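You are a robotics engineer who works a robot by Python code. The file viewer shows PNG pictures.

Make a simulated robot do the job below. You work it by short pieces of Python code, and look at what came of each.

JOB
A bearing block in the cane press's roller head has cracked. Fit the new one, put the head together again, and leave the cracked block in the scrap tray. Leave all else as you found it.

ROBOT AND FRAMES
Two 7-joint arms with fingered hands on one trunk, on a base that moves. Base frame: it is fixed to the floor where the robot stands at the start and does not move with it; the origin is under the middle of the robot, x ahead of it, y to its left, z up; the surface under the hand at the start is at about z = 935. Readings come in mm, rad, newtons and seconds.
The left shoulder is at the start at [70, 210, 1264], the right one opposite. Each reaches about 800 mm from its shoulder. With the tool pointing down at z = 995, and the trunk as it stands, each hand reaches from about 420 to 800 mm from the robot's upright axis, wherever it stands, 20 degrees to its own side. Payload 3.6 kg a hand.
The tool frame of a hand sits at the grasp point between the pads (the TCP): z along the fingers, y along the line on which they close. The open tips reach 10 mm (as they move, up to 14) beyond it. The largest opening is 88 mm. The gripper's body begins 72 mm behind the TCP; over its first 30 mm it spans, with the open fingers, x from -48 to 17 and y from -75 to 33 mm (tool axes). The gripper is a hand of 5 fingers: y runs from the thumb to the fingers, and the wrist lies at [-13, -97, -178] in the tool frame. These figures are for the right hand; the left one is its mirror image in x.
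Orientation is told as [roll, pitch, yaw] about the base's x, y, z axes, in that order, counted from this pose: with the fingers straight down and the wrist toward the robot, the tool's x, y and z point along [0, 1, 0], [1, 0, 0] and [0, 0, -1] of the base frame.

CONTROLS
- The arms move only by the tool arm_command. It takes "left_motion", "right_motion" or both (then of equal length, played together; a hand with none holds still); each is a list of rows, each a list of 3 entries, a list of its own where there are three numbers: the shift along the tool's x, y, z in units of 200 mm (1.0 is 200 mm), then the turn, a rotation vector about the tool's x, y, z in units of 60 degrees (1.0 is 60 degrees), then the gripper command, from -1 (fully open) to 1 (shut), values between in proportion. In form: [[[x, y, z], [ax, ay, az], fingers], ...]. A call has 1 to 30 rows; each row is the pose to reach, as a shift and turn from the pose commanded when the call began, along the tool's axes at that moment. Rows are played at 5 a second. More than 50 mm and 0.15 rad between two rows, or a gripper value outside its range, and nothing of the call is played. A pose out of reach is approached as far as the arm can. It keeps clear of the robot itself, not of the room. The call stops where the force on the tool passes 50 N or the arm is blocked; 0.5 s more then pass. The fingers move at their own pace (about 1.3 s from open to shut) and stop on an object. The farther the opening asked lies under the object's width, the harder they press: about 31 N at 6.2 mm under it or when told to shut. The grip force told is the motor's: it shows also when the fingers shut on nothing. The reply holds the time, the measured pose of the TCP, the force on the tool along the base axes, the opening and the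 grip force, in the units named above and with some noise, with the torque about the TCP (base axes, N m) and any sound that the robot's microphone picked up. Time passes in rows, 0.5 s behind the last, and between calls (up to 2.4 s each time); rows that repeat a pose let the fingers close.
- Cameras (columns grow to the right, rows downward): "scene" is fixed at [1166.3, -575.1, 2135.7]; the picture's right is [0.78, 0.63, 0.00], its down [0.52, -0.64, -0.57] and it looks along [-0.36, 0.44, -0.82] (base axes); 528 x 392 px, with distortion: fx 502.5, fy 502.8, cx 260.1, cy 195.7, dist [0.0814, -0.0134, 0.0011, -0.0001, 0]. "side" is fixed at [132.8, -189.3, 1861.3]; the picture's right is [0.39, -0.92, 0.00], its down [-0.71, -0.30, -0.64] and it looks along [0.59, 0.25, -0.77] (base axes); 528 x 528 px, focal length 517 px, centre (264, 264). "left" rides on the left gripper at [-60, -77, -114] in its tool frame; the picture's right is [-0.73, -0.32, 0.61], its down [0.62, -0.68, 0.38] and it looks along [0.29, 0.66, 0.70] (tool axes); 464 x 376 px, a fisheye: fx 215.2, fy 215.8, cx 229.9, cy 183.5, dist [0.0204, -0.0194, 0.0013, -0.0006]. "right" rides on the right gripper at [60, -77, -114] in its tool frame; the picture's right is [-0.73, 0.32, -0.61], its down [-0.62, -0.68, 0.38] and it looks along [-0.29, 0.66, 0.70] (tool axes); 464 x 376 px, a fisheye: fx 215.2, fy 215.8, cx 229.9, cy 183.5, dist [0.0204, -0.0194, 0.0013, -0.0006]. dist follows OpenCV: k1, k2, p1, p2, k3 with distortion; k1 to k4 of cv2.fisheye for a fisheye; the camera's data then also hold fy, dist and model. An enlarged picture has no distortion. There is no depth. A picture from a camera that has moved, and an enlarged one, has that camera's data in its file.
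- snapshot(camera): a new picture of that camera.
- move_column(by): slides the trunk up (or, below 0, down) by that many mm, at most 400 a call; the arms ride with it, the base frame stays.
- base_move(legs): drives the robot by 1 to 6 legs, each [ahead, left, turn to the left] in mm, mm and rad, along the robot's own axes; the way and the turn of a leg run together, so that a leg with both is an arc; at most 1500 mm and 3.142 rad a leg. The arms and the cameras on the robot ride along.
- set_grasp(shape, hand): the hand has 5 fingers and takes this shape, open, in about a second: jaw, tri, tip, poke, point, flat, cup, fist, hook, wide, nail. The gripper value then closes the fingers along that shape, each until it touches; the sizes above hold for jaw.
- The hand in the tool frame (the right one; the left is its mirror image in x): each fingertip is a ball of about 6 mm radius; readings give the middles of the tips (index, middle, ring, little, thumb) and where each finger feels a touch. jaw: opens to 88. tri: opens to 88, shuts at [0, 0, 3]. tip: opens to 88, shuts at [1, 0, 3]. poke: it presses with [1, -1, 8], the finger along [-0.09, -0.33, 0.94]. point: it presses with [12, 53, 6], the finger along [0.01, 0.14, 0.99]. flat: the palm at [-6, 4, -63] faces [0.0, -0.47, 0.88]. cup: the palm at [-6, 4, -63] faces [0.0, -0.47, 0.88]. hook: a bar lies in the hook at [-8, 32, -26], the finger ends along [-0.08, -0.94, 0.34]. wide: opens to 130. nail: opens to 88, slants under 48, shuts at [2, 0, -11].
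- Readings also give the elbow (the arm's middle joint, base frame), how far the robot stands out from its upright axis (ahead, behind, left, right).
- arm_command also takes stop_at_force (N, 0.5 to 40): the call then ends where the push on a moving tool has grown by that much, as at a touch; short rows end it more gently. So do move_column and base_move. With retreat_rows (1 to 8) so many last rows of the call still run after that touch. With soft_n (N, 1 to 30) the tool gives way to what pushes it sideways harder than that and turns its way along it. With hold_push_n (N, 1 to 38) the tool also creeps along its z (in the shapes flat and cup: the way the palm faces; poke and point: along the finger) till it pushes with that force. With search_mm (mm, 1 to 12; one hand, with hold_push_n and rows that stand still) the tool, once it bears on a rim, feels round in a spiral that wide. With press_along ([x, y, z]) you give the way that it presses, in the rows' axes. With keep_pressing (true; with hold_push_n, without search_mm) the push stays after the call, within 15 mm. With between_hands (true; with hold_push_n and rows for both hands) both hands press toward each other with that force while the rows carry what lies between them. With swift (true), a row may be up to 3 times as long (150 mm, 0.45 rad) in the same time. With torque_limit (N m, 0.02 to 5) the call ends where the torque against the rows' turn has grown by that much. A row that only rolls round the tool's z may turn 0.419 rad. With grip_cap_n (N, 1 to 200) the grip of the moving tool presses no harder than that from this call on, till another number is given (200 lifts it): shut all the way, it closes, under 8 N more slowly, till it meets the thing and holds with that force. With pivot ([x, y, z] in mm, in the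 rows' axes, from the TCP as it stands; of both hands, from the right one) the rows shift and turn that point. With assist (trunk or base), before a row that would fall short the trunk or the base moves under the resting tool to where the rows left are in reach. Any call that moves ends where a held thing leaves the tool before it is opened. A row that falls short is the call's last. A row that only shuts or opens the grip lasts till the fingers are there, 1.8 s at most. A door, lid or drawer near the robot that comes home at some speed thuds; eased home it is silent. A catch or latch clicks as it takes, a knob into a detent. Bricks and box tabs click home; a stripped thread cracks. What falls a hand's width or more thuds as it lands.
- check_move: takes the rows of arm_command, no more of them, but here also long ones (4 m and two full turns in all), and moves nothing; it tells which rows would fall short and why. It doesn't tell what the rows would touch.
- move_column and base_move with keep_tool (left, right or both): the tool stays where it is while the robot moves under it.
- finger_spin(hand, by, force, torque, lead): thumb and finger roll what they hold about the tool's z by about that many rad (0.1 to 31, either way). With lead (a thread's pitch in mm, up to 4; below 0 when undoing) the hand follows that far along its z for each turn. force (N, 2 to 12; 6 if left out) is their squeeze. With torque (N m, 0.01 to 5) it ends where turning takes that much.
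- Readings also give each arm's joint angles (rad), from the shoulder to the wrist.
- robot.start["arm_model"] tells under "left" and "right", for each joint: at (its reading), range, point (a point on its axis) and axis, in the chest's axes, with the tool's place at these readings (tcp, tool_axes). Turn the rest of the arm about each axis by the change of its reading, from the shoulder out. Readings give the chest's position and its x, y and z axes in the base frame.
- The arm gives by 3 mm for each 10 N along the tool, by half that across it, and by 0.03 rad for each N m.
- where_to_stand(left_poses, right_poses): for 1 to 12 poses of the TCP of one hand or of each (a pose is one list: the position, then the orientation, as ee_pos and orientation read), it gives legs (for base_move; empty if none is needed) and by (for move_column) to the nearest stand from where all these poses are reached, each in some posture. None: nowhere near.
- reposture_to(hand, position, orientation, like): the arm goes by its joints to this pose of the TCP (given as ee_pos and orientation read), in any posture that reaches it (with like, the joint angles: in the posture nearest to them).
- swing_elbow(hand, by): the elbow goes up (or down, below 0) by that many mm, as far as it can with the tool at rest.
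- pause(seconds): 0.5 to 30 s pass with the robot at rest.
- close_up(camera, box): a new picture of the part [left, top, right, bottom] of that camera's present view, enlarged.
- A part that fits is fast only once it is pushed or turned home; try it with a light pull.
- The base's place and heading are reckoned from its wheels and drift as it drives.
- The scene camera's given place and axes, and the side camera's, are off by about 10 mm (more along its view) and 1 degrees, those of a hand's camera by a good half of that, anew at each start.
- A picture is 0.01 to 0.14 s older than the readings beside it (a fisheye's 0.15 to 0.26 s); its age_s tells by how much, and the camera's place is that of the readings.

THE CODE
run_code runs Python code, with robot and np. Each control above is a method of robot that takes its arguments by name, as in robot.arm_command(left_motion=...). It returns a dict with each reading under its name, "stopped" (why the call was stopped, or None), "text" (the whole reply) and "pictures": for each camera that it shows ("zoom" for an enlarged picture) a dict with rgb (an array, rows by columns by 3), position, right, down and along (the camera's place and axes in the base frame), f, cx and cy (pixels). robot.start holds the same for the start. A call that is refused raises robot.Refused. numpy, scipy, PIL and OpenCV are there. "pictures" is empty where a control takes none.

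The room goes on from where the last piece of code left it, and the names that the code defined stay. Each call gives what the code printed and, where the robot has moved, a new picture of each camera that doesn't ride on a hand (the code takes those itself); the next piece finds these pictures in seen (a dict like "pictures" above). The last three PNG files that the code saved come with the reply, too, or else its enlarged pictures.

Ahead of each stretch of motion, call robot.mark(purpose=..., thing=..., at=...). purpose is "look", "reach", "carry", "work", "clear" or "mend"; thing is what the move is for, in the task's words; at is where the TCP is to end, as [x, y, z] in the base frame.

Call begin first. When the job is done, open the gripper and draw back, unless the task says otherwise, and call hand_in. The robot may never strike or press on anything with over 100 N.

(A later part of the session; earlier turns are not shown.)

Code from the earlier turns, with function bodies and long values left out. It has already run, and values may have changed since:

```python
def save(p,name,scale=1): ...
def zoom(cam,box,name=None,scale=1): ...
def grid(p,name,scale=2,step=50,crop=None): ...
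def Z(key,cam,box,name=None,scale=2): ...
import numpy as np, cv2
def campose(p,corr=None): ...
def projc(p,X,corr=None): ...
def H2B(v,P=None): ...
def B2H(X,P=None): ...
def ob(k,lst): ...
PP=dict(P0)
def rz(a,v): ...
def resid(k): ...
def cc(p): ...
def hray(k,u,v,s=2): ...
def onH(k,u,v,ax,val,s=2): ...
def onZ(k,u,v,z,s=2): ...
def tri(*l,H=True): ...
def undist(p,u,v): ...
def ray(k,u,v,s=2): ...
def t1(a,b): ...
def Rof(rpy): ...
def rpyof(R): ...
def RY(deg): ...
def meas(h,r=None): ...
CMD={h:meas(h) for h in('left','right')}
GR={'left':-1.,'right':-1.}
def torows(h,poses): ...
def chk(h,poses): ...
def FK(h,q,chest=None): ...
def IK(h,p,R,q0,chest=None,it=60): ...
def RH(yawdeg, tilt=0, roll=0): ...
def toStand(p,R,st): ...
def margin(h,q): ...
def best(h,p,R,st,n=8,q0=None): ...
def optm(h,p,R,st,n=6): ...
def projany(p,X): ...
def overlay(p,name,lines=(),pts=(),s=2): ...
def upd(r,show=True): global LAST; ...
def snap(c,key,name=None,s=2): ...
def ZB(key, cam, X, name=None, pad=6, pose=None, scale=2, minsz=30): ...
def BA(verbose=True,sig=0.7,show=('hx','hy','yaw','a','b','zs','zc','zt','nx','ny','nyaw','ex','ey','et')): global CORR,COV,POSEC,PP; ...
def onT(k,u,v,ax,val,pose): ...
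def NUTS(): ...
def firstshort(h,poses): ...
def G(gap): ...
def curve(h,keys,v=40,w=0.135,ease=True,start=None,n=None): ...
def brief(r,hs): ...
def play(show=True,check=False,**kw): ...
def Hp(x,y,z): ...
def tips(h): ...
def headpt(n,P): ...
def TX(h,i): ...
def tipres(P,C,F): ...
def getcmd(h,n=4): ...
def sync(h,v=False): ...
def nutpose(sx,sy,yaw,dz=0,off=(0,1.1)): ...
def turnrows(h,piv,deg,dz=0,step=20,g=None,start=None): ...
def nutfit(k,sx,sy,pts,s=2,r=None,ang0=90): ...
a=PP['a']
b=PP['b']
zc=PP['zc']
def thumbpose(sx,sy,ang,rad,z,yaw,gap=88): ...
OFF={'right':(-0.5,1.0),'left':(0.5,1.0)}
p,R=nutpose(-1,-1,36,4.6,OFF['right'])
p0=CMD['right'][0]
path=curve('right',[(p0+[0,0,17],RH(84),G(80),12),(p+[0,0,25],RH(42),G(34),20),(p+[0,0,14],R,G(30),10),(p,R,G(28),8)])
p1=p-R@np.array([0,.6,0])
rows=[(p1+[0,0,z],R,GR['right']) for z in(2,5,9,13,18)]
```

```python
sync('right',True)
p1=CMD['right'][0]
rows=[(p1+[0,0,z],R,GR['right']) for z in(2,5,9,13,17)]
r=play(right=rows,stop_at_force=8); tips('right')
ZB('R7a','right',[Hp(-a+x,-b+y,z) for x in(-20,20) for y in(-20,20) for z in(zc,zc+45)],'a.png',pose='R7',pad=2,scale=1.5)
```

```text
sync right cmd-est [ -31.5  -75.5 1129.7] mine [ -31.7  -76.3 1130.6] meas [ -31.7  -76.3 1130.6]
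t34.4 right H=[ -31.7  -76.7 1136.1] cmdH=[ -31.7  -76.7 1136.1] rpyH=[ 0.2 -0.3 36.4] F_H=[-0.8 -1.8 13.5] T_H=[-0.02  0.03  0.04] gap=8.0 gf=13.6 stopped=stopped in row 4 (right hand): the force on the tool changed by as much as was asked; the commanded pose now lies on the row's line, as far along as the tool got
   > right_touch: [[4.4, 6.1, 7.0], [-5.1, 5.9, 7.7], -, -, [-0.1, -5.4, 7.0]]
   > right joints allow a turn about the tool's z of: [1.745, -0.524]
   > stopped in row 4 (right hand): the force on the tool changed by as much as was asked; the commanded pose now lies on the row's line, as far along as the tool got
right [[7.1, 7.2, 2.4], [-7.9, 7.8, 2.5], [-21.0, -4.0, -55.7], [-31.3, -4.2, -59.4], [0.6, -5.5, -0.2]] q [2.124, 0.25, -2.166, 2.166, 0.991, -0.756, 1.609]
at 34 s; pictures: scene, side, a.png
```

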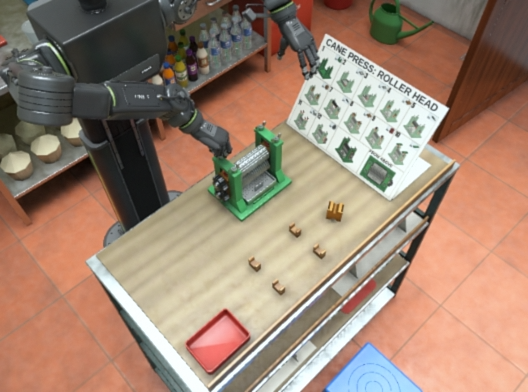

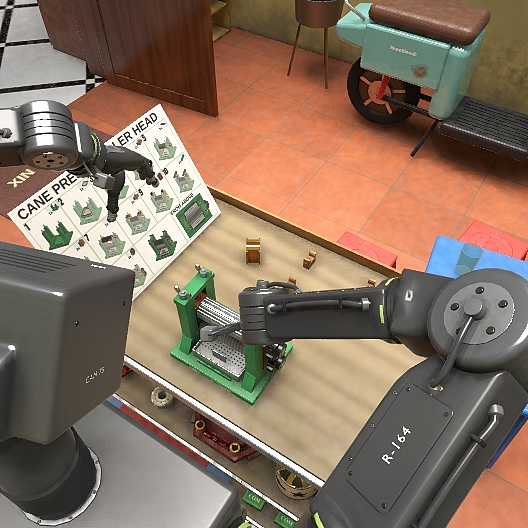

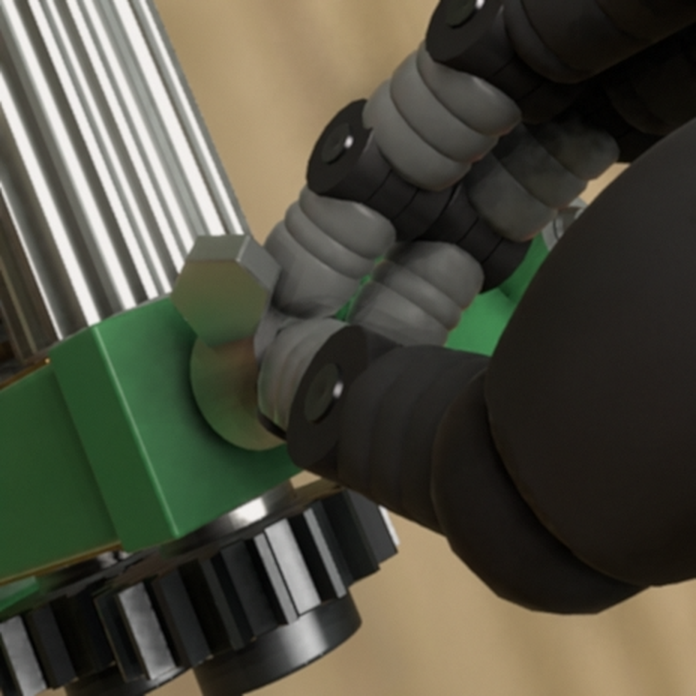

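```python
sync('right')
p,R=nutpose(-1,-1,36,2.0,(-0.6,1.5))
robot.mark(purpose='mend',thing='near right wing nut',at=p.tolist())
p1=CMD['right'][0]
r=play(right=[(p1,R,G(22)),(p1*.5+p*.5,R,G(26)),(p,R,G(26)),(p,R,G(24)),(p,R,G(4))],grip_cap_n=14); tips('right')
robot.mark(purpose='work',thing='near right wing nut',at=p.tolist())
rows=turnrows('right',(-0.6,1.5),100,dz=2.5)
r=play(right=rows,torque_limit=0.6); tips('right')
ZB('R8a','right',[Hp(-a+x,-b+y,z) for x in(-20,20) for y in(-20,20) for z in(zc,zc+35)],'a.png',pose='R8',pad=2,scale=1.5)
ZB('s8','side',[Hp(-a+x,-b+y,z) for x in(-25,25) for y in(-25,25) for z in(zc,zc+25)],'b.png',pad=2,scale=1.5)
```

```text
t37.9 right H=[ -32.3  -76.3 1134.6] cmdH=[ -32.3  -76.3 1134.6] rpyH=[ 0.1  0.3 35.9] F_H=[-0.6 -2.2 21.5] T_H=[-0.07  0.09 -0.02] gap=13.2 gf=14.3 stopped=None
   > left_mean force: [0.21, -0.26, 0.21]
   > right_mean force: [0.2, -0.86, 21.54]
   > right_touch: [[5.6, 5.5, 4.2], [-4.4, 8.2, 6.8], -, -, [-0.3, -4.9, 4.9]]
   > right joints allow a turn about the tool's z of: [1.745, -0.698]
right [[6.8, 6.7, 2.3], [-6.9, 10.8, 3.3], [-20.0, -6.4, -52.4], [-29.8, -7.4, -57.2], [0.3, -5.2, -1.3]] q [2.121, 0.241, -2.164, 2.157, 1.011, -0.761, 1.6]
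t40.1 right H=[ -29.   -76.5 1136.1] cmdH=[ -30.1  -77.3 1137.1] rpyH=[  0.    0.4 135.7] F_H=[ 1.7  1.8 17.8] T_H=[-0.06 -0.04 -0.06] gap=12.2 gf=14.0 stopped=None
   > right_touch: [[8.3, 5.9, 2.5], [-3.0, 7.7, 7.5], -, -, [0.2, -4.2, 6.0]]
   > right joints allow a turn about the tool's z of: [1.047, -0.698]
right [[7.8, 7.6, 2.3], [-6.3, 9.8, 1.7], [-21.2, -4.5, -55.2], [-31.0, -5.1, -59.4], [0.6, -3.8, -0.4]] q [1.669, 0.3, -1.751, 1.553, 2.288, -1.196, -1.302]
at 40 s; pictures: scene, side, a.png, b.png
```

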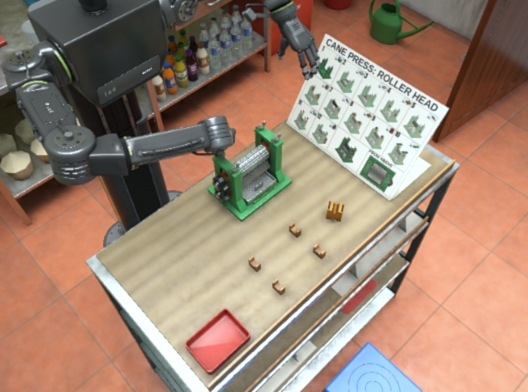

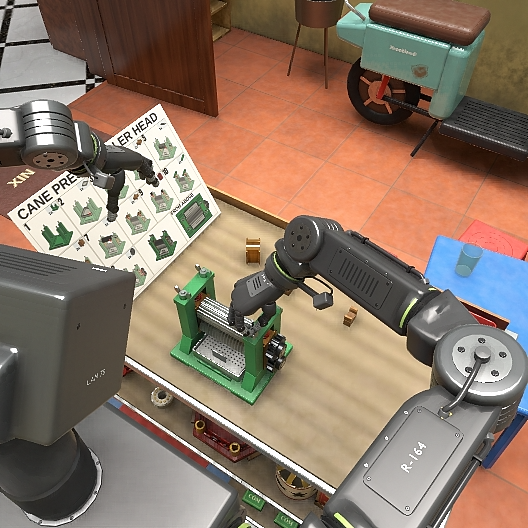

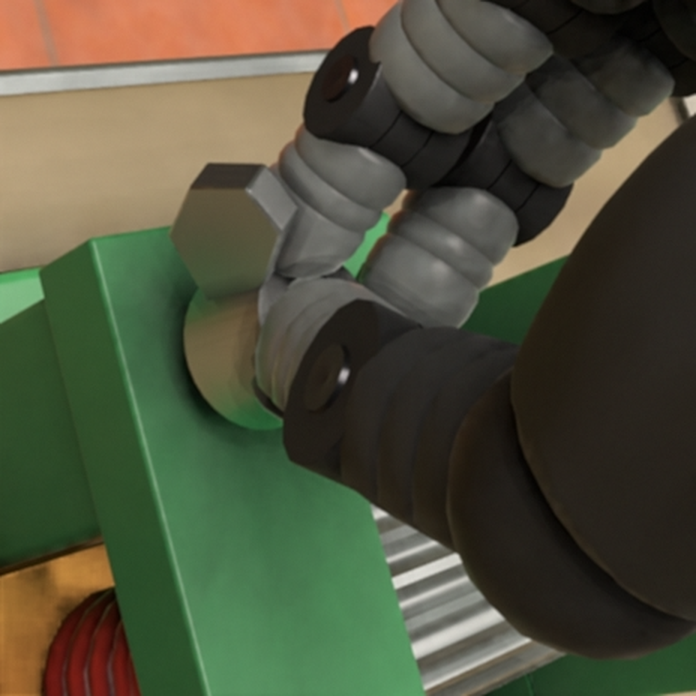

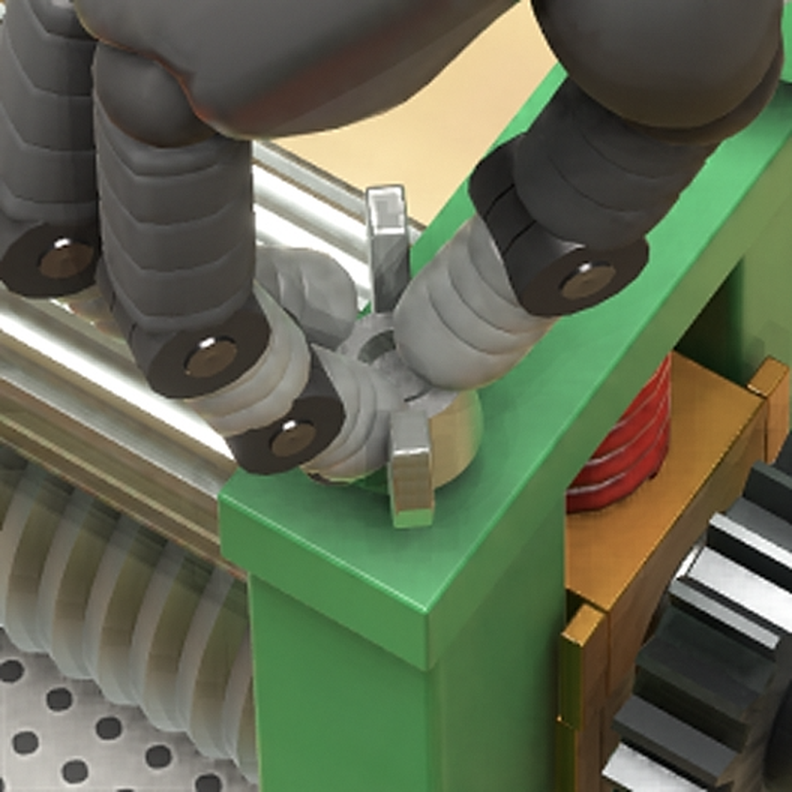

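```python
print(nutfit('s8',-1,-1,[(411,430),(386,208)],s=1.5,ang0=220))
print(r['text'])
sync('right',True)
```

```text
(219.1, 1138.27, 13.36, array([-1.2,  0. , -1.2,  0. ]))
t: 40.1
left_ee_pos: [613.9, 262.7, 1286.6]
left_orientation: [-0.001, 0.0, -0.161]
left_force: [0.1, 0.1, -0.6]
left_ft_torque: [0.0, -0.02, 0.0]
left_finger_gap: 88.0
left_gripper_force: 0.0
left_shape: jaw
left_fingertips: [[-5.2, 49.1, 2.1], [9.1, 50.3, 2.9], [23.7, 49.6, 0.5], [35.9, 48.3, -16.1], [-0.1, -49.5, 0.2]]
left_joint angles: [-0.017, 2.072, 0.279, 2.231, 1.634, -0.99, 0.876]
left_elbow: [309.0, 496.3, 1482.8]
right_ee_pos: [553.3, 21.6, 1136.1]
right_orientation: [0.0, 0.007, 2.214]
right_force: [2.0, 1.5, 17.8]
right_ft_torque: [-0.07, -0.03, -0.06]
right_finger_gap: 12.2
right_gripper_force: 14.0
right_shape: tri
right_fingertips: [[7.8, 7.6, 2.3], [-6.3, 9.8, 1.7], [-21.2, -4.5, -55.2], [-31.0, -5.1, -59.4], [0.6, -3.8, -0.4]]
right_touch: [[8.3, 5.9, 2.5], [-3.0, 7.7, 7.5], -, -, [0.2, -4.2, 6.0]]
right_joint angles: [1.669, 0.3, -1.751, 1.553, 2.288, -1.196, -1.302]
right_elbow: [456.8, -288.3, 1352.9]
right joints allow a turn about the tool's z of: [1.047, -0.698]
trunk travel left (down, up): [-870.0, 70.0]
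robot x, y, heading: [133.7, 44.3, -0.163]
stands out: [554.0, 267.0, 556.0, 338.0]
chest position: [136.4, 42.3, 1330.8]
chest axes: [[0.987, -0.1605, -0.0009], [0.1605, 0.987, -0.0013], [0.0011, 0.0011, 1.0]]
sync right cmd-est [ -30.   -76.5 1128.8] mine [ -30.1  -77.3 1137.1] meas [ -29.   -76.5 1136.1]
at 40 s; pictures: scene, side
```

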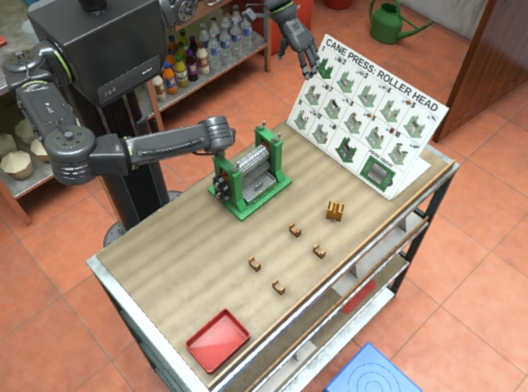

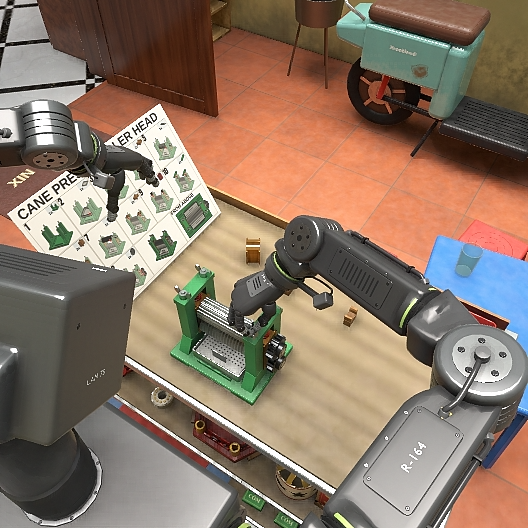

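```python
p,R=nutpose(-1,-1,129,1.3,(-0.6,1.5))
robot.mark(purpose='mend',thing='near right wing nut',at=p.tolist())
r=play(right=[(p+[0,0,12],RH(133),G(20)),(p+[0,0,16],R,G(32)),(p+[0,0,15],R,G(32))],grip_cap_n=200); tips('right')
if r['right_finger_gap']>27:
    r=play(right=[(p+[0,0,7],R,G(30)),(p,R,G(28))]); tips('right')
```

```text
t41.4 right H=[ -28.9  -76.5 1139.7] cmdH=[ -29.6  -76.8 1140.6] rpyH=[  0.2   0.2 129.3] F_H=[-0.2 -0.1 -0.2] T_H=[-0.02 -0.03 -0.03] gap=33.3 gf=0.1 stopped=None
   > right joints allow a turn about the tool's z of: [0.873, -0.698]
right [[7.3, 21.8, 2.4], [-8.1, 22.6, 3.4], [-20.7, -5.8, -47.3], [-31.4, -8.1, -52.1], [-0.1, -23.1, 2.0]] q [1.679, 0.335, -1.766, 1.606, 2.272, -1.115, -1.203]
t42.4 right H=[ -30.4  -77.5 1126. ] cmdH=[ -29.6  -76.8 1125.6] rpyH=[  0.2   0.2 129.3] F_H=[ 0.3  0.  -0.8] T_H=[-0.02  0.02  0.01] gap=25.7 gf=0.0 stopped=None
   > right joints allow a turn about the tool's z of: [0.873, -0.698]
right [[8.7, 19.2, 2.9], [-8.0, 20.2, 2.9], [-20.7, -5.8, -47.3], [-31.4, -8.1, -52.1], [0.1, -20.5, 3.0]] q [1.651, 0.332, -1.775, 1.602, 2.25, -1.098, -1.21]
at 42 s; pictures: scene, side
```

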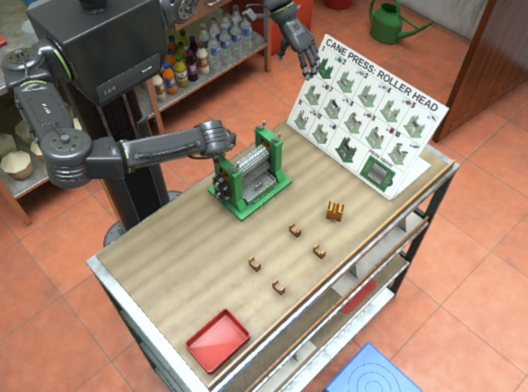

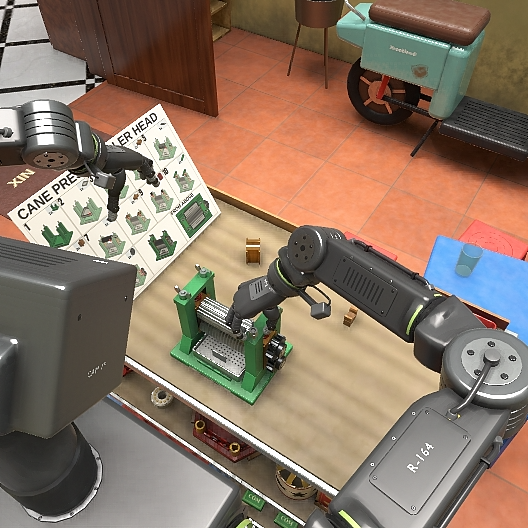

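```python
r=play(right=[(p,R,G(2))],grip_cap_n=12); tips('right')
robot.mark(purpose='work',thing='near right wing nut',at=(p+[0,0,3]).tolist())
r=play(right=[(p+[0,0,1.5],R,G(2)),(p+[0,0,3],R,G(2))]); tips('right')
ZB('s9','side',[Hp(-a+x,-b+y,z) for x in(-25,25) for y in(-25,25) for z in(zc,zc+25)],'b.png',pad=2,scale=1.5)
```

```text
t44.1 right H=[ -28.1  -77.3 1125.4] cmdH=[ -29.6  -76.8 1125.6] rpyH=[  0.2   0.2 129.3] F_H=[-0.2  0.9 -0.4] T_H=[0.02 0.02 0.  ] gap=10.8 gf=8.3 stopped=None
   > left_mean force: [0.0, -0.1, 0.02]
   > right_mean force: [-0.23, 0.46, 0.09]
   > right_touch: [[6.0, 8.5, 4.6], [-5.2, 7.5, 2.8], -, -, [1.0, -6.0, 3.1]]
   > right joints allow a turn about the tool's z of: [0.873, -0.698]
right [[8.1, 12.4, 2.9], [-6.3, 10.8, 2.9], [-20.0, -5.2, -51.7], [-29.8, -6.3, -56.4], [-0.3, -10.1, 2.1]] q [1.651, 0.332, -1.775, 1.6, 2.25, -1.098, -1.211]
t45.2 right H=[ -28.6  -76.  1126.8] cmdH=[ -29.6  -76.8 1128.6] rpyH=[  0.2   0.2 129.4] F_H=[-0.1  1.  -4.4] T_H=[ 0.02  0.02 -0.02] gap=10.3 gf=12.0 stopped=None
   > right_touch: [[5.3, 8.3, 3.9], [-4.8, 8.8, 3.3], -, -, [1.5, -6.0, 1.9]]
   > right joints allow a turn about the tool's z of: [0.873, -0.698]
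right [[6.4, 11.8, 3.3], [-7.9, 9.9, 3.3], [-20.8, -5.0, -55.1], [-31.0, -5.1, -59.0], [-0.2, -9.2, 1.6]] q [1.653, 0.333, -1.773, 1.604, 2.25, -1.1, -1.208]
at 45 s; pictures: scene, side, b.png
```

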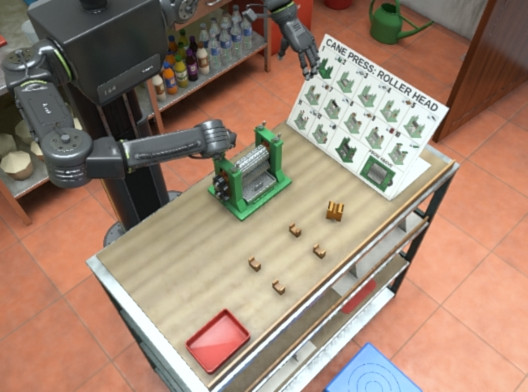

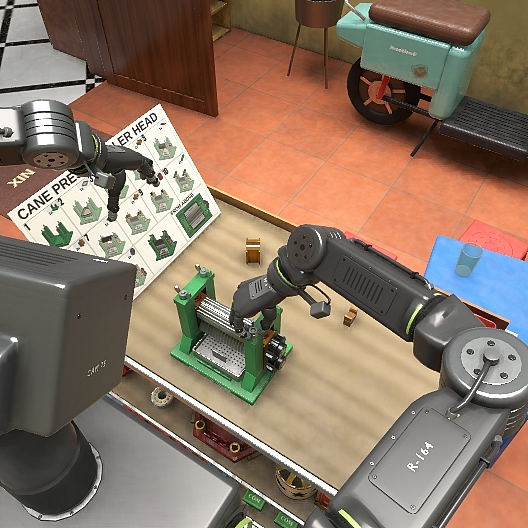

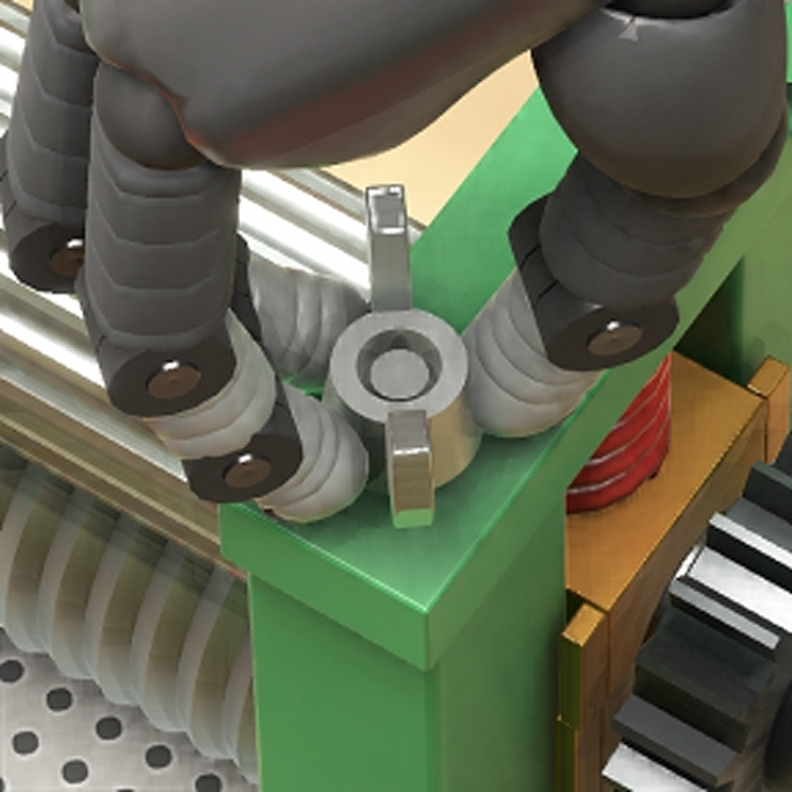

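```python
def tri2(*l):
    return tri(*[(k,u*2/s,v*2/s) for k,u,v,s in l])
print('thumb s7/R6/c7',tri2(('s7',560,240,1.5),('R6a',562,520,1.5),('c7',465,378,1.5)))
for k,ang,z in[('R6a',345,1134.7),('c7',345,1134.7)]:
    X=Hp(-11.9+1.4,-30.6-50.4,1134.7)
    ring=[Hp(-a+18*np.cos(t),-b+18*np.sin(t),1134.7) for t in np.linspace(0,2*np.pi,40)]
    overlay(k,k+'.png',[ring],[X],s=1.5)
print('ring s9',onH('s9',399,364.5,'y',-b,s=1.5),'ring s5',onH('s5',396,387,'y',-b,s=1.5))
```

```text
thumb s7/R6/c7 (array([  -8.76,  -84.14, 1134.96]), [2.9, 3.73, 1.88])
ring s9 [ -29.94  -75.21 1129.46] ring s5 [ -30.59  -75.21 1126.12]
at 45 s; pictures: R6a.png, c7.png
```

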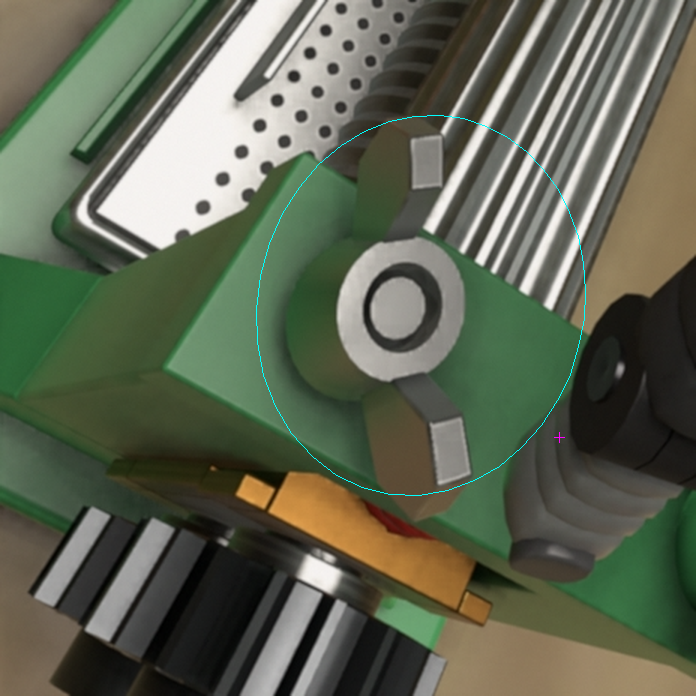

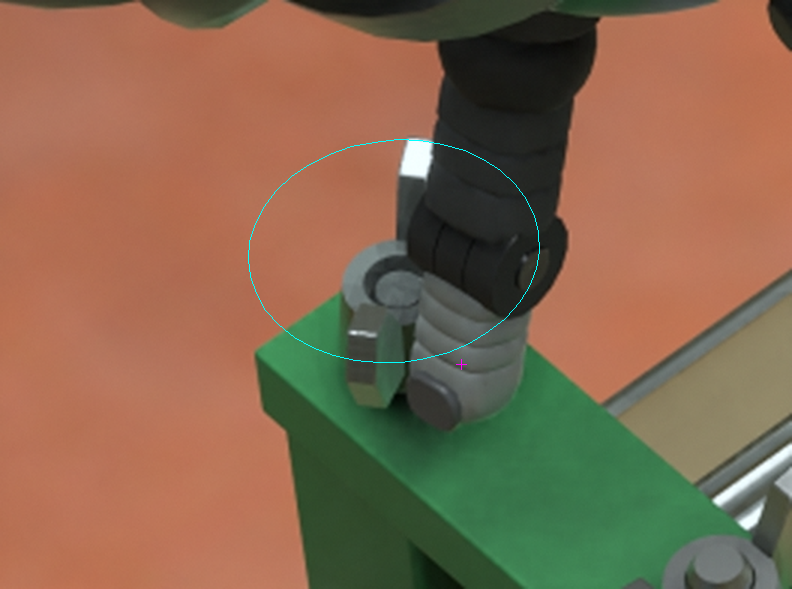

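```python
TH={'right':np.array([-0.8,-2.5]),'left':np.array([0.8,-2.5])}
def thumbpose(sx,sy,ang,rad,z,yaw,gap=88,h='right'):
    R=RH(yaw); t=Hp(sx*PP['a']+rad*np.cos(np.radians(ang)),sy*PP['b']+rad*np.sin(np.radians(ang)),z)
    return (t-R@np.array([TH[h][0],-(gap/2+6)+TH[h][1],1.2]),R,G(gap))
sync('right',True)
h0=zc+4.6
rows=[]
for ang,rad,z,yaw,gap in [(307,26,h0+9,128,34),(306,33,h0+10,123,58),(308,35,h0+12,117,82),(312,29,h0+13,111,88),(320,22,h0+13,105,88),(335,17,h0+13,99,88)]:
    rows.append(thumbpose(-1,-1,ang,rad,z,yaw,gap))
for i in range(1,25):
    rows.append(thumbpose(-1,-1,335+30*i,16,h0+13+1.3*i/12,max(90,99-5*i)))
print(firstshort('right',rows))
r=play(right=rows,grip_cap_n=200); tips('right')
def sidez(k,sx,sy,name='a.png'): return ZB(k,'side',[Hp(sx*a+x,sy*b+y,z) for x in(-25,25) for y in(-25,25) for z in(zc,zc+25)],name,pad=2,scale=1.5)
sidez('s10',-1,-1)
ZB('R9a','right',[Hp(-a+x,-b+y,z) for x in(-20,20) for y in(-20,20) for z in(zc,zc+30)],'b.png',pose='R9',pad=2,scale=1.5)
```

```text
sync right cmd-est [ -29.6  -77.  1128.7] mine [ -29.6  -76.8 1128.6] meas [ -28.6  -76.  1126.8]
(None, 'ok')
t51.7 right H=[ -17.2  -29.7 1135.1] cmdH=[ -16.4  -29.5 1134.7] rpyH=[ 0.3  0.1 90.3] F_H=[-0.1 -0.3 -0.1] T_H=[ 0.03  0.   -0.02] gap=87.6 gf=0.0 stopped=None
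   > right joints allow a turn about the tool's z of: [0.524, -1.222]
right [[6.4, 48.9, 2.1], [-7.1, 49.7, 4.4], [-20.7, -6.0, -45.5], [-29.9, -7.0, -52.2], [0.0, -49.9, 1.5]] q [1.894, 0.265, -2.014, 1.772, 2.056, -0.55, -0.353]
at 52 s; pictures: scene, side, a.png, b.png
```

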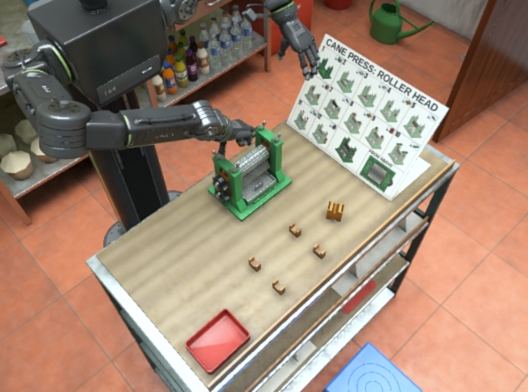

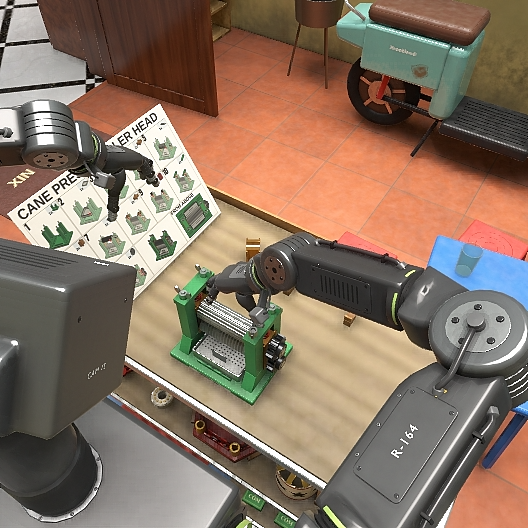

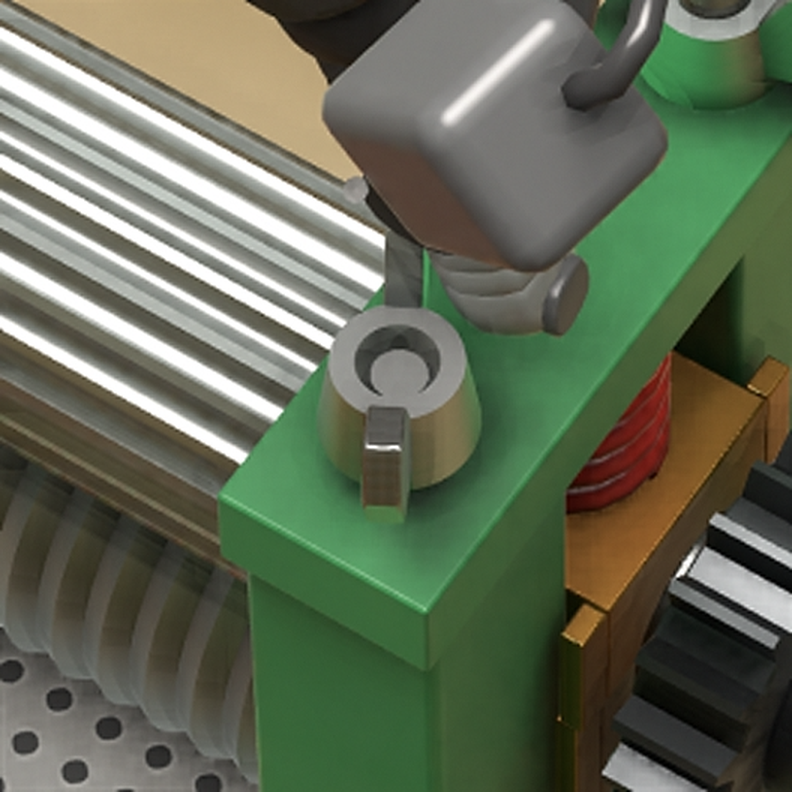

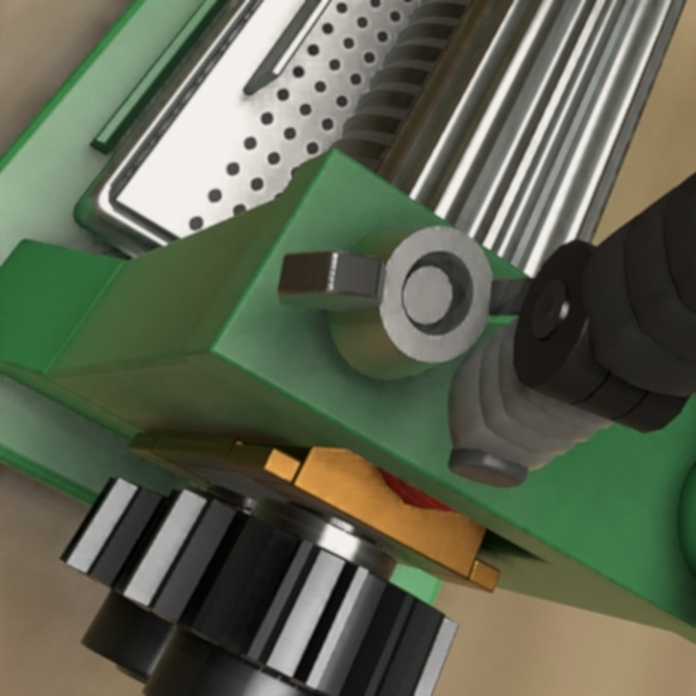

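```python
print('ring',onH('s10',397,360.5,'y',-b,s=1.5), nutfit('s10',-1,-1,[(385,426),(None,None)],s=1.5,ang0=207,r=13.3))
sync('right',True)
p,R=nutpose(-1,-1,117,2.3,(-0.4,1.3))
robot.mark(purpose='reach',thing='near right wing nut',at=p.tolist())
rows=[thumbpose(-1,-1,ang,rad,z,yaw,gap) for ang,rad,z,yaw,gap in [(322,24,zc+18,94,88),(308,33,zc+16,101,76),(300,34,zc+14,108,58),(297,29,zc+13,114,42)]]+[(p,R,G(30)),(p,R,G(2))]
r=play(right=rows,grip_cap_n=12); tips('right')
r=play(right=[(p+[0,0,1.5],R,G(2)),(p+[0,0,3.5],R,G(2))]); tips('right')
sidez('s11',-1,-1)
```

```text
ring [ -30.27  -75.21 1130.64] (208.7, 1139.0, 13.5, array([0., 0.]))
sync right cmd-est [ -16.2  -29.6 1135.1] mine [ -16.4  -29.5 1134.7] meas [ -17.2  -29.7 1135.1]
t55.0 right H=[ -29.7  -75.8 1126.8] cmdH=[ -29.9  -76.6 1126.6] rpyH=[ -0.5  -0.2 116.6] F_H=[-0.2  0.7  0.2] T_H=[0.   0.04 0.02] gap=8.5 gf=12.1 stopped=None
   > right_touch: [[7.5, 6.1, 3.5], [-4.7, 5.8, 2.9], -, -, [0.4, -7.1, 1.9]]
   > right joints allow a turn about the tool's z of: [0.698, -1.047]
right [[8.3, 8.8, 3.9], [-8.9, 7.6, 3.3], [-20.9, -6.3, -51.0], [-30.1, -6.7, -55.9], [-1.3, -10.9, 1.3]] q [1.698, 0.393, -1.826, 1.717, 2.196, -0.909, -0.984]
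t55.8 right H=[ -30.6  -75.5 1128.6] cmdH=[ -29.9  -76.6 1130.1] rpyH=[ -0.5  -0.2 116.7] F_H=[0.1 1.7 0.9] T_H=[-0.03  0.01  0.01] gap=8.1 gf=11.7 stopped=None
   > right_touch: [[7.3, 6.3, 3.8], [-5.0, 4.9, 2.3], -, -, [1.3, -7.4, 3.0]]
   > right joints allow a turn about the tool's z of: [0.698, -1.047]
right [[8.3, 8.8, 3.9], [-8.9, 7.6, 3.3], [-21.5, -5.1, -53.6], [-30.5, -5.3, -57.1], [-0.1, -11.7, 2.4]] q [1.702, 0.394, -1.822, 1.719, 2.197, -0.913, -0.981]
at 56 s; pictures: scene, side, a.png
```

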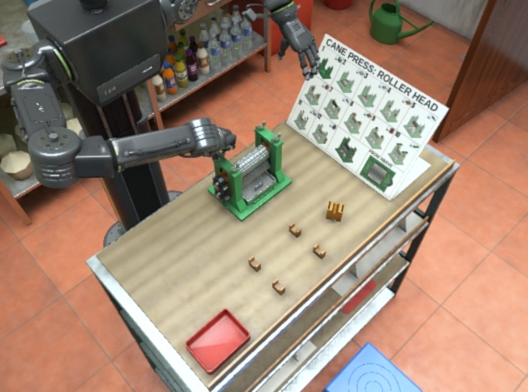

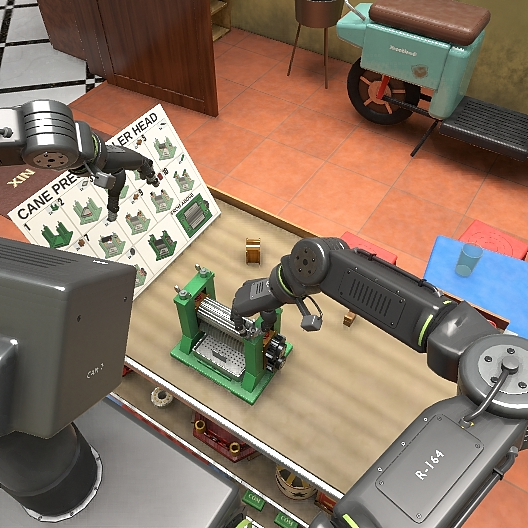

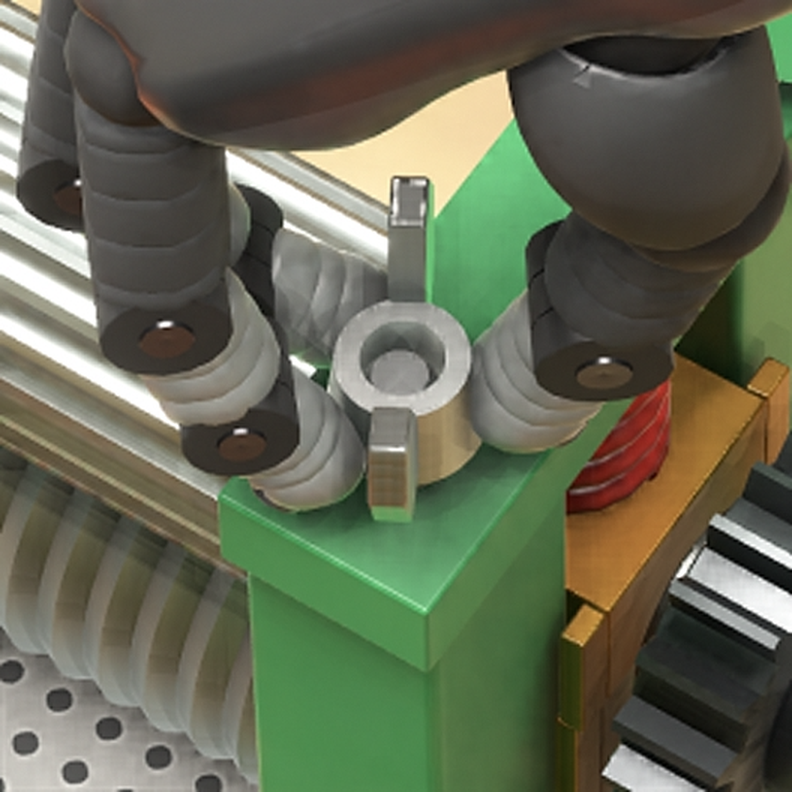

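```python
zt=PP['zt']
PARK={'NR':(-60,-185),'FR':(10,-185),'capR':(-25,-258),'sprR':(80,-185),'blkR':(80,-258),'NL':(-75,165),'FL':(-12,165),'capL':(80,208),'sprL':(50,150),'blkL':(125,145)}
def parkpose(n,yaw,z,off=(0,0)):
    R=RH(yaw); return Hp(*PARK[n],z)-R@np.array([off[0],off[1],0]),R
sync('right')
p0=CMD['right'][0]; q,Rq=parkpose('NR',90,zt+9,(-0.4,1.3))
robot.mark(purpose='carry',thing='near right wing nut',at=q.tolist())
path=curve('right',[(p0+[0,0,14],None,None,9),(Hp(-35,-100,1158),RH(112),None,25),(Hp(-55,-175,1125),RH(100),None),(q+[0,0,70],RH(92),None),(q+[0,0,9],Rq,None,25)])
print(len(path),firstshort('right',path))
r=play(right=path)
r=play(right=[(q+[0,0,z],Rq,GR['right']) for z in(5,2,0,-2)],stop_at_force=2.5); tips('right')
ZB('R10a','right',[q+d for d in([25,25,-10],[-25,-25,-10],[25,-25,20],[-25,25,20])],'b.png',pose='R10',pad=2,scale=1.5)
```

```text
11 (None, 'ok')
t59.3 right H=[ -59.3 -186.7  961.7] cmdH=[ -60.4 -186.3  961.1] rpyH=[-0.1  0.2 90. ] F_H=[-0.8 -0.6 -0.3] T_H=[-0.02  0.02 -0.01] gap=7.3 gf=12.3 stopped=None
   > right_touch: [[7.1, 6.1, 4.4], [-4.5, 4.8, 2.1], -, -, [1.0, -8.2, 3.5]]
   > right joints allow a turn about the tool's z of: [0.0, -2.967]
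t60.8 right H=[ -60.8 -186.   954.6] cmdH=[ -60.8 -186.   954.6] rpyH=[ 0.1  0.2 90. ] F_H=[-0.4  0.7  1. ] T_H=[-0.02 -0.02 -0.01] gap=7.5 gf=11.8 stopped=stopped in row 4 (right hand): the force on the tool changed by as much as was asked; the commanded pose now lies on the row's line, as far along as the tool got
   > right_touch: [[7.0, 5.9, 3.6], [-4.2, 5.0, 2.8], -, -, [2.3, -8.1, 2.8]]
   > right joints allow a turn about the tool's z of: [0.0, 0.0]
   > stopped in row 4 (right hand): the force on the tool changed by as much as was asked; the commanded pose now lies on the row's line, as far along as the tool got
right [[9.0, 9.4, 3.0], [-7.3, 7.2, 2.6], [-21.1, -3.6, -55.1], [-30.5, -5.7, -59.4], [1.0, -11.7, 2.0]] q [1.524, 0.682, -2.199, 1.943, 1.607, -0.368, -0.501]
at 61 s; pictures: scene, side, b.png
```

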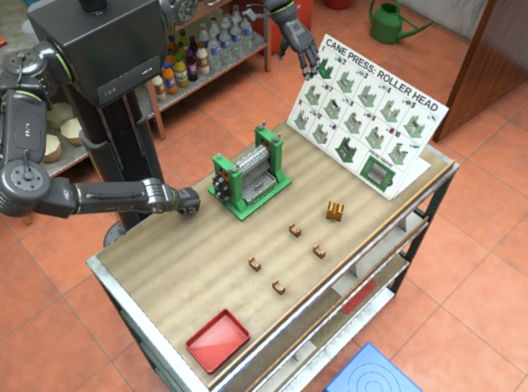

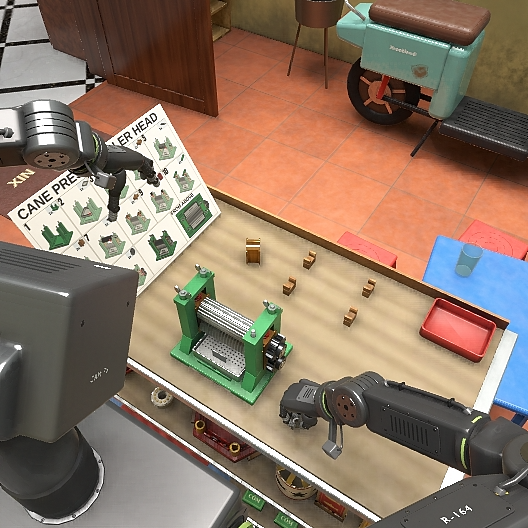

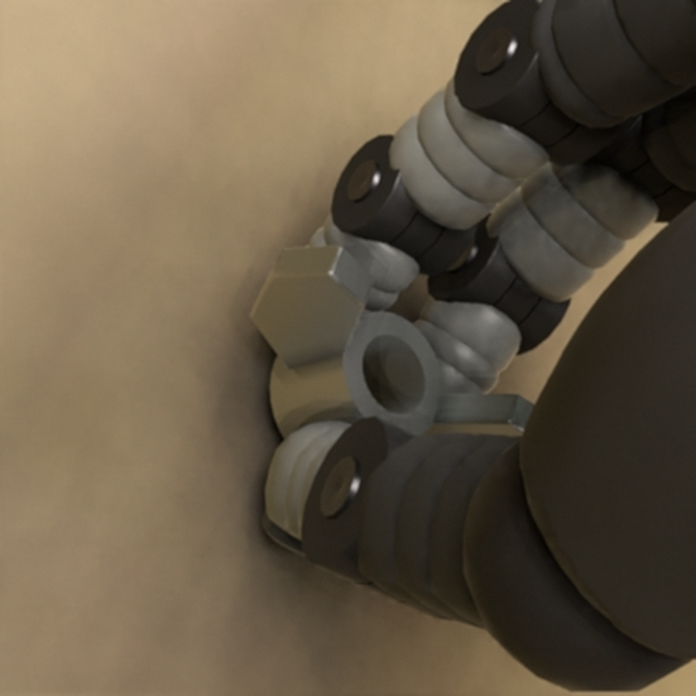

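```python
sync('right')
p0,Ra=CMD['right']
robot.mark(purpose='clear',thing='near right wing nut',at=(p0+[0,0,30]).tolist())
r=play(right=[(p0+[0,0,.5],Ra,G(28))],grip_cap_n=200,show=False)
p,R=nutpose(1,-1,0,0,(-0.4,1.3))
robot.mark(purpose='reach',thing='far right wing nut',at=p.tolist())
path=curve('right',[(p0+[0,0,30],None,G(30),20),(Hp(-35,-175,1090),RH(60),None),(Hp(15,-110,1165),RH(20),None),(p+[0,0,28],R,None,25),(p+[0,0,1],R,G(28),12)])
print(len(path),firstshort('right',path))
r=play(right=path); sync('right',True)
ZB('R11a','right',[Hp(a+x,-b+y,z) for x in(-20,20) for y in(-20,20) for z in(zc,zc+30)],'b.png',pose='R11',pad=2,scale=1.5)
```

```text
20 (None, 'ok')
t67.1 right H=[  29.4  -75.1 1126.1] cmdH=[  28.8  -74.8 1125.3] rpyH=[-0.2  0.2 -0.3] F_H=[-0.2 -0.1 -0.4] T_H=[-0.02 -0.    0.02] gap=28.4 gf=0.0 stopped=None
   > right joints allow a turn about the tool's z of: [1.047, -1.047]
sync right cmd-est [  29.5  -74.9 1125.4] mine [  28.8  -74.8 1125.3] meas [  29.4  -75.1 1126.1]
at 67 s; pictures: scene, side, b.png
```

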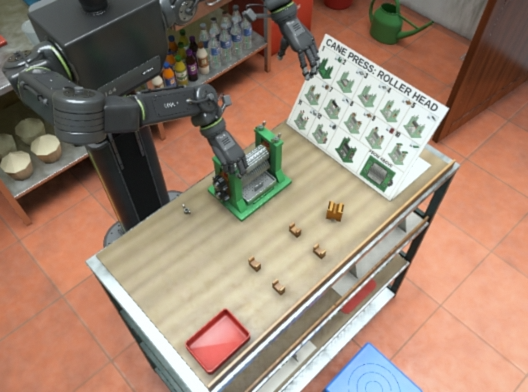

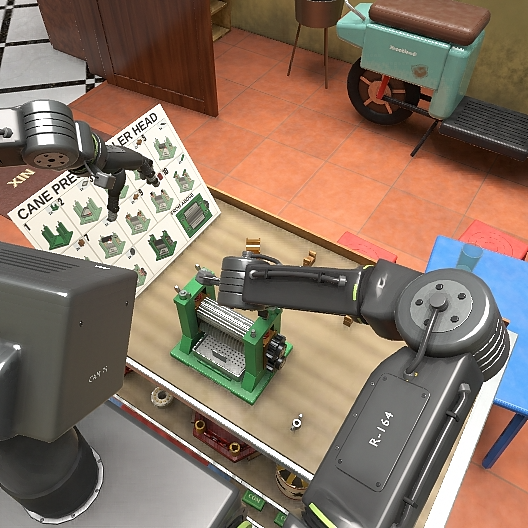

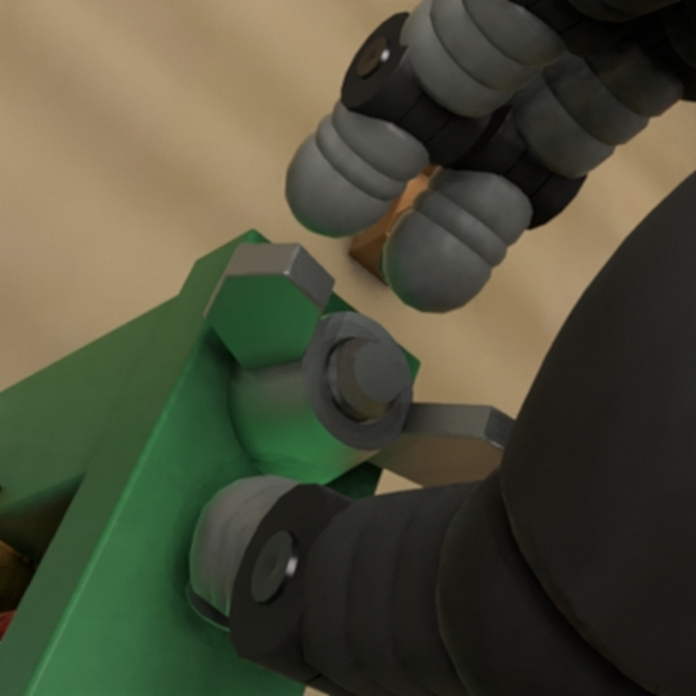

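```python
p,R=nutpose(1,-1,0,-0.5,(-0.4,1.3))
r=play(right=[(p,R,G(2))],grip_cap_n=18); tips('right')
robot.mark(purpose='work',thing='far right wing nut',at=p.tolist())
if abs(r['right_force'][2])<8:
    rows=[(*nutpose(1,-1,y,-0.5+y/360*1.3,(-0.4,1.3)),G(2)) for y in(8,26,47,68,89,110,129,140)]
    r=play(right=rows,torque_limit=0.9); tips('right')
sidez('s12',1,-1)
```

```text
t68.0 right H=[  29.6  -75.  1125.6] cmdH=[  28.8  -74.8 1123.8] rpyH=[ 0.2 -0.2  0.2] F_H=[ 0.6 -0.3  4.2] T_H=[0.01 0.02 0.03] gap=13.6 gf=6.1 stopped=None
   > right_touch: [[4.2, 11.1, 9.8], [-5.8, 14.1, 9.4], -, -, [2.2, -15.1, 9.1]]
   > right joints allow a turn about the tool's z of: [1.047, -1.047]
right [[7.0, 9.9, 4.1], [-7.0, 16.1, 3.8], [-21.2, -6.3, -46.0], [-30.2, -7.4, -51.8], [0.1, -13.8, 2.9]] q [1.936, 0.148, -2.014, 1.918, 1.112, -1.227, 1.908]
t70.3 right H=[  31.1  -78.1 1125.6] cmdH=[  30.8  -76.4 1124.3] rpyH=[ -0.1  -0.2 139.7] F_H=[-5.4 -3.5  2.1] T_H=[0.04 0.05 0.  ] gap=10.6 gf=18.1 stopped=None
   > right_touch: [[6.7, 5.2, 4.4], [-3.8, 8.5, 7.0], -, -, [1.2, -4.8, 1.4]]
   > right joints allow a turn about the tool's z of: [1.222, -0.175]
right [[7.9, 6.6, 2.4], [-6.4, 11.1, 2.6], [-21.0, -4.7, -54.7], [-31.1, -4.2, -59.7], [1.9, -9.0, 1.0]] q [1.602, 0.173, -1.728, 1.187, 2.313, -1.389, -1.545]
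at 70 s; pictures: scene, side, a.png
```

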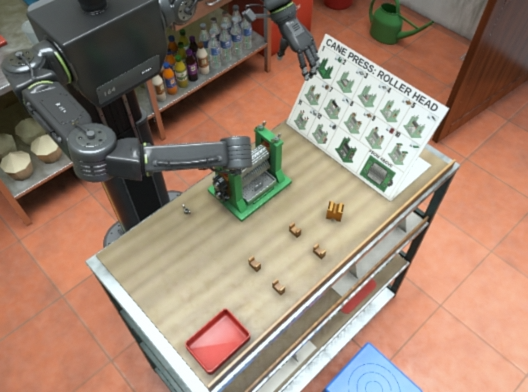

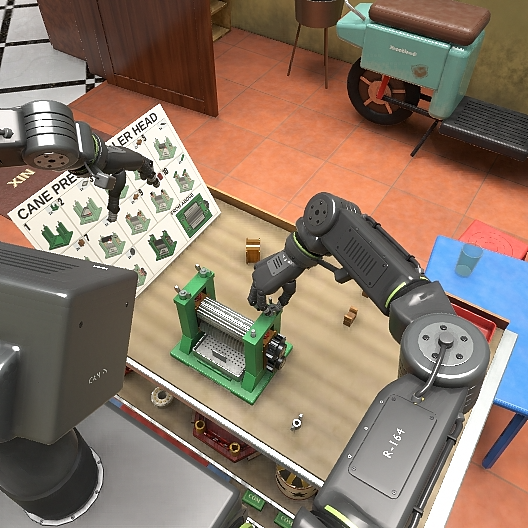

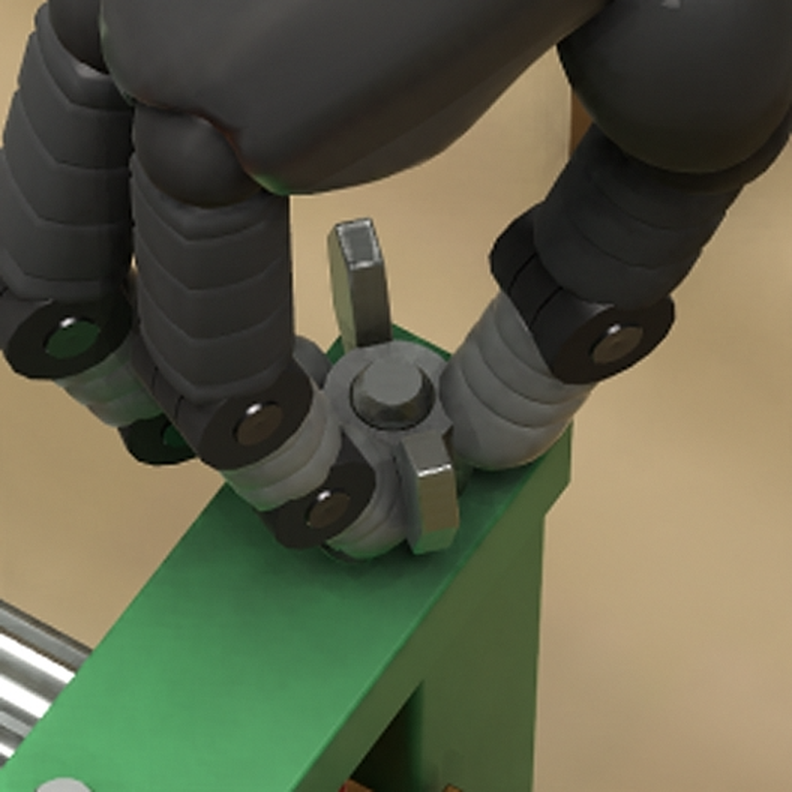

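```python
def spinrows(h,sx,sy,a0,a1,rise0,yaw0,yaw1,pitch=1.3,rad=16,step=30):
    n=int(round(abs(a1-a0)/step)); out=[]
    for i in range(1,n+1):
        an=a0+(a1-a0)*i/n; rise=np.clip(rise0+pitch*(an-a0)/360,0,5.4)
        yaw=yaw0+np.clip(yaw1-yaw0,-5*i,5*i)
        out.append(thumbpose(sx,sy,an,rad,zc+13.5+rise,yaw,h=h))
    return out
sync('right',True)
rows=[thumbpose(1,-1,ang,rad,zc+z,yaw,gap) for ang,rad,z,yaw,gap in [(318,26,12,138,34),(316,33,13,132,58),(318,35,14,125,82),(321,29,14,118,88),(326,22,14,111,88),(335,17,14,104,88)]]
rows+=spinrows('right',1,-1,335,335+4*360,0.3,104,90)
print(len(rows),firstshort('right',rows[:30]))
r=play(right=rows,grip_cap_n=200)
sidez('s13',1,-1)
ZB('R12a','right',[Hp(a+x,-b+y,z) for x in(-20,20) for y in(-20,20) for z in(zc,zc+30)],'b.png',pose='R12',pad=2,scale=1.5)
```

```text
sync right cmd-est [  30.3  -76.1 1124.6] mine [  30.8  -76.4 1124.3] meas [  31.1  -78.1 1125.6]
54 (None, 'ok')
t83.5 right H=[  42.6  -31.6 1134.1] cmdH=[  43.8  -29.5 1133.4] rpyH=[-0.2  0.1 90. ] F_H=[-0.5 -1.9  2.1] T_H=[-0.05  0.01 -0.06] gap=87.8 gf=0.1 stopped=None
   > right_touch: [-, -, -, -, [-3.1, -49.7, -4.2]]
   > right joints allow a turn about the tool's z of: [0.524, -0.873]
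at 84 s; pictures: scene, side, a.png, b.png
```

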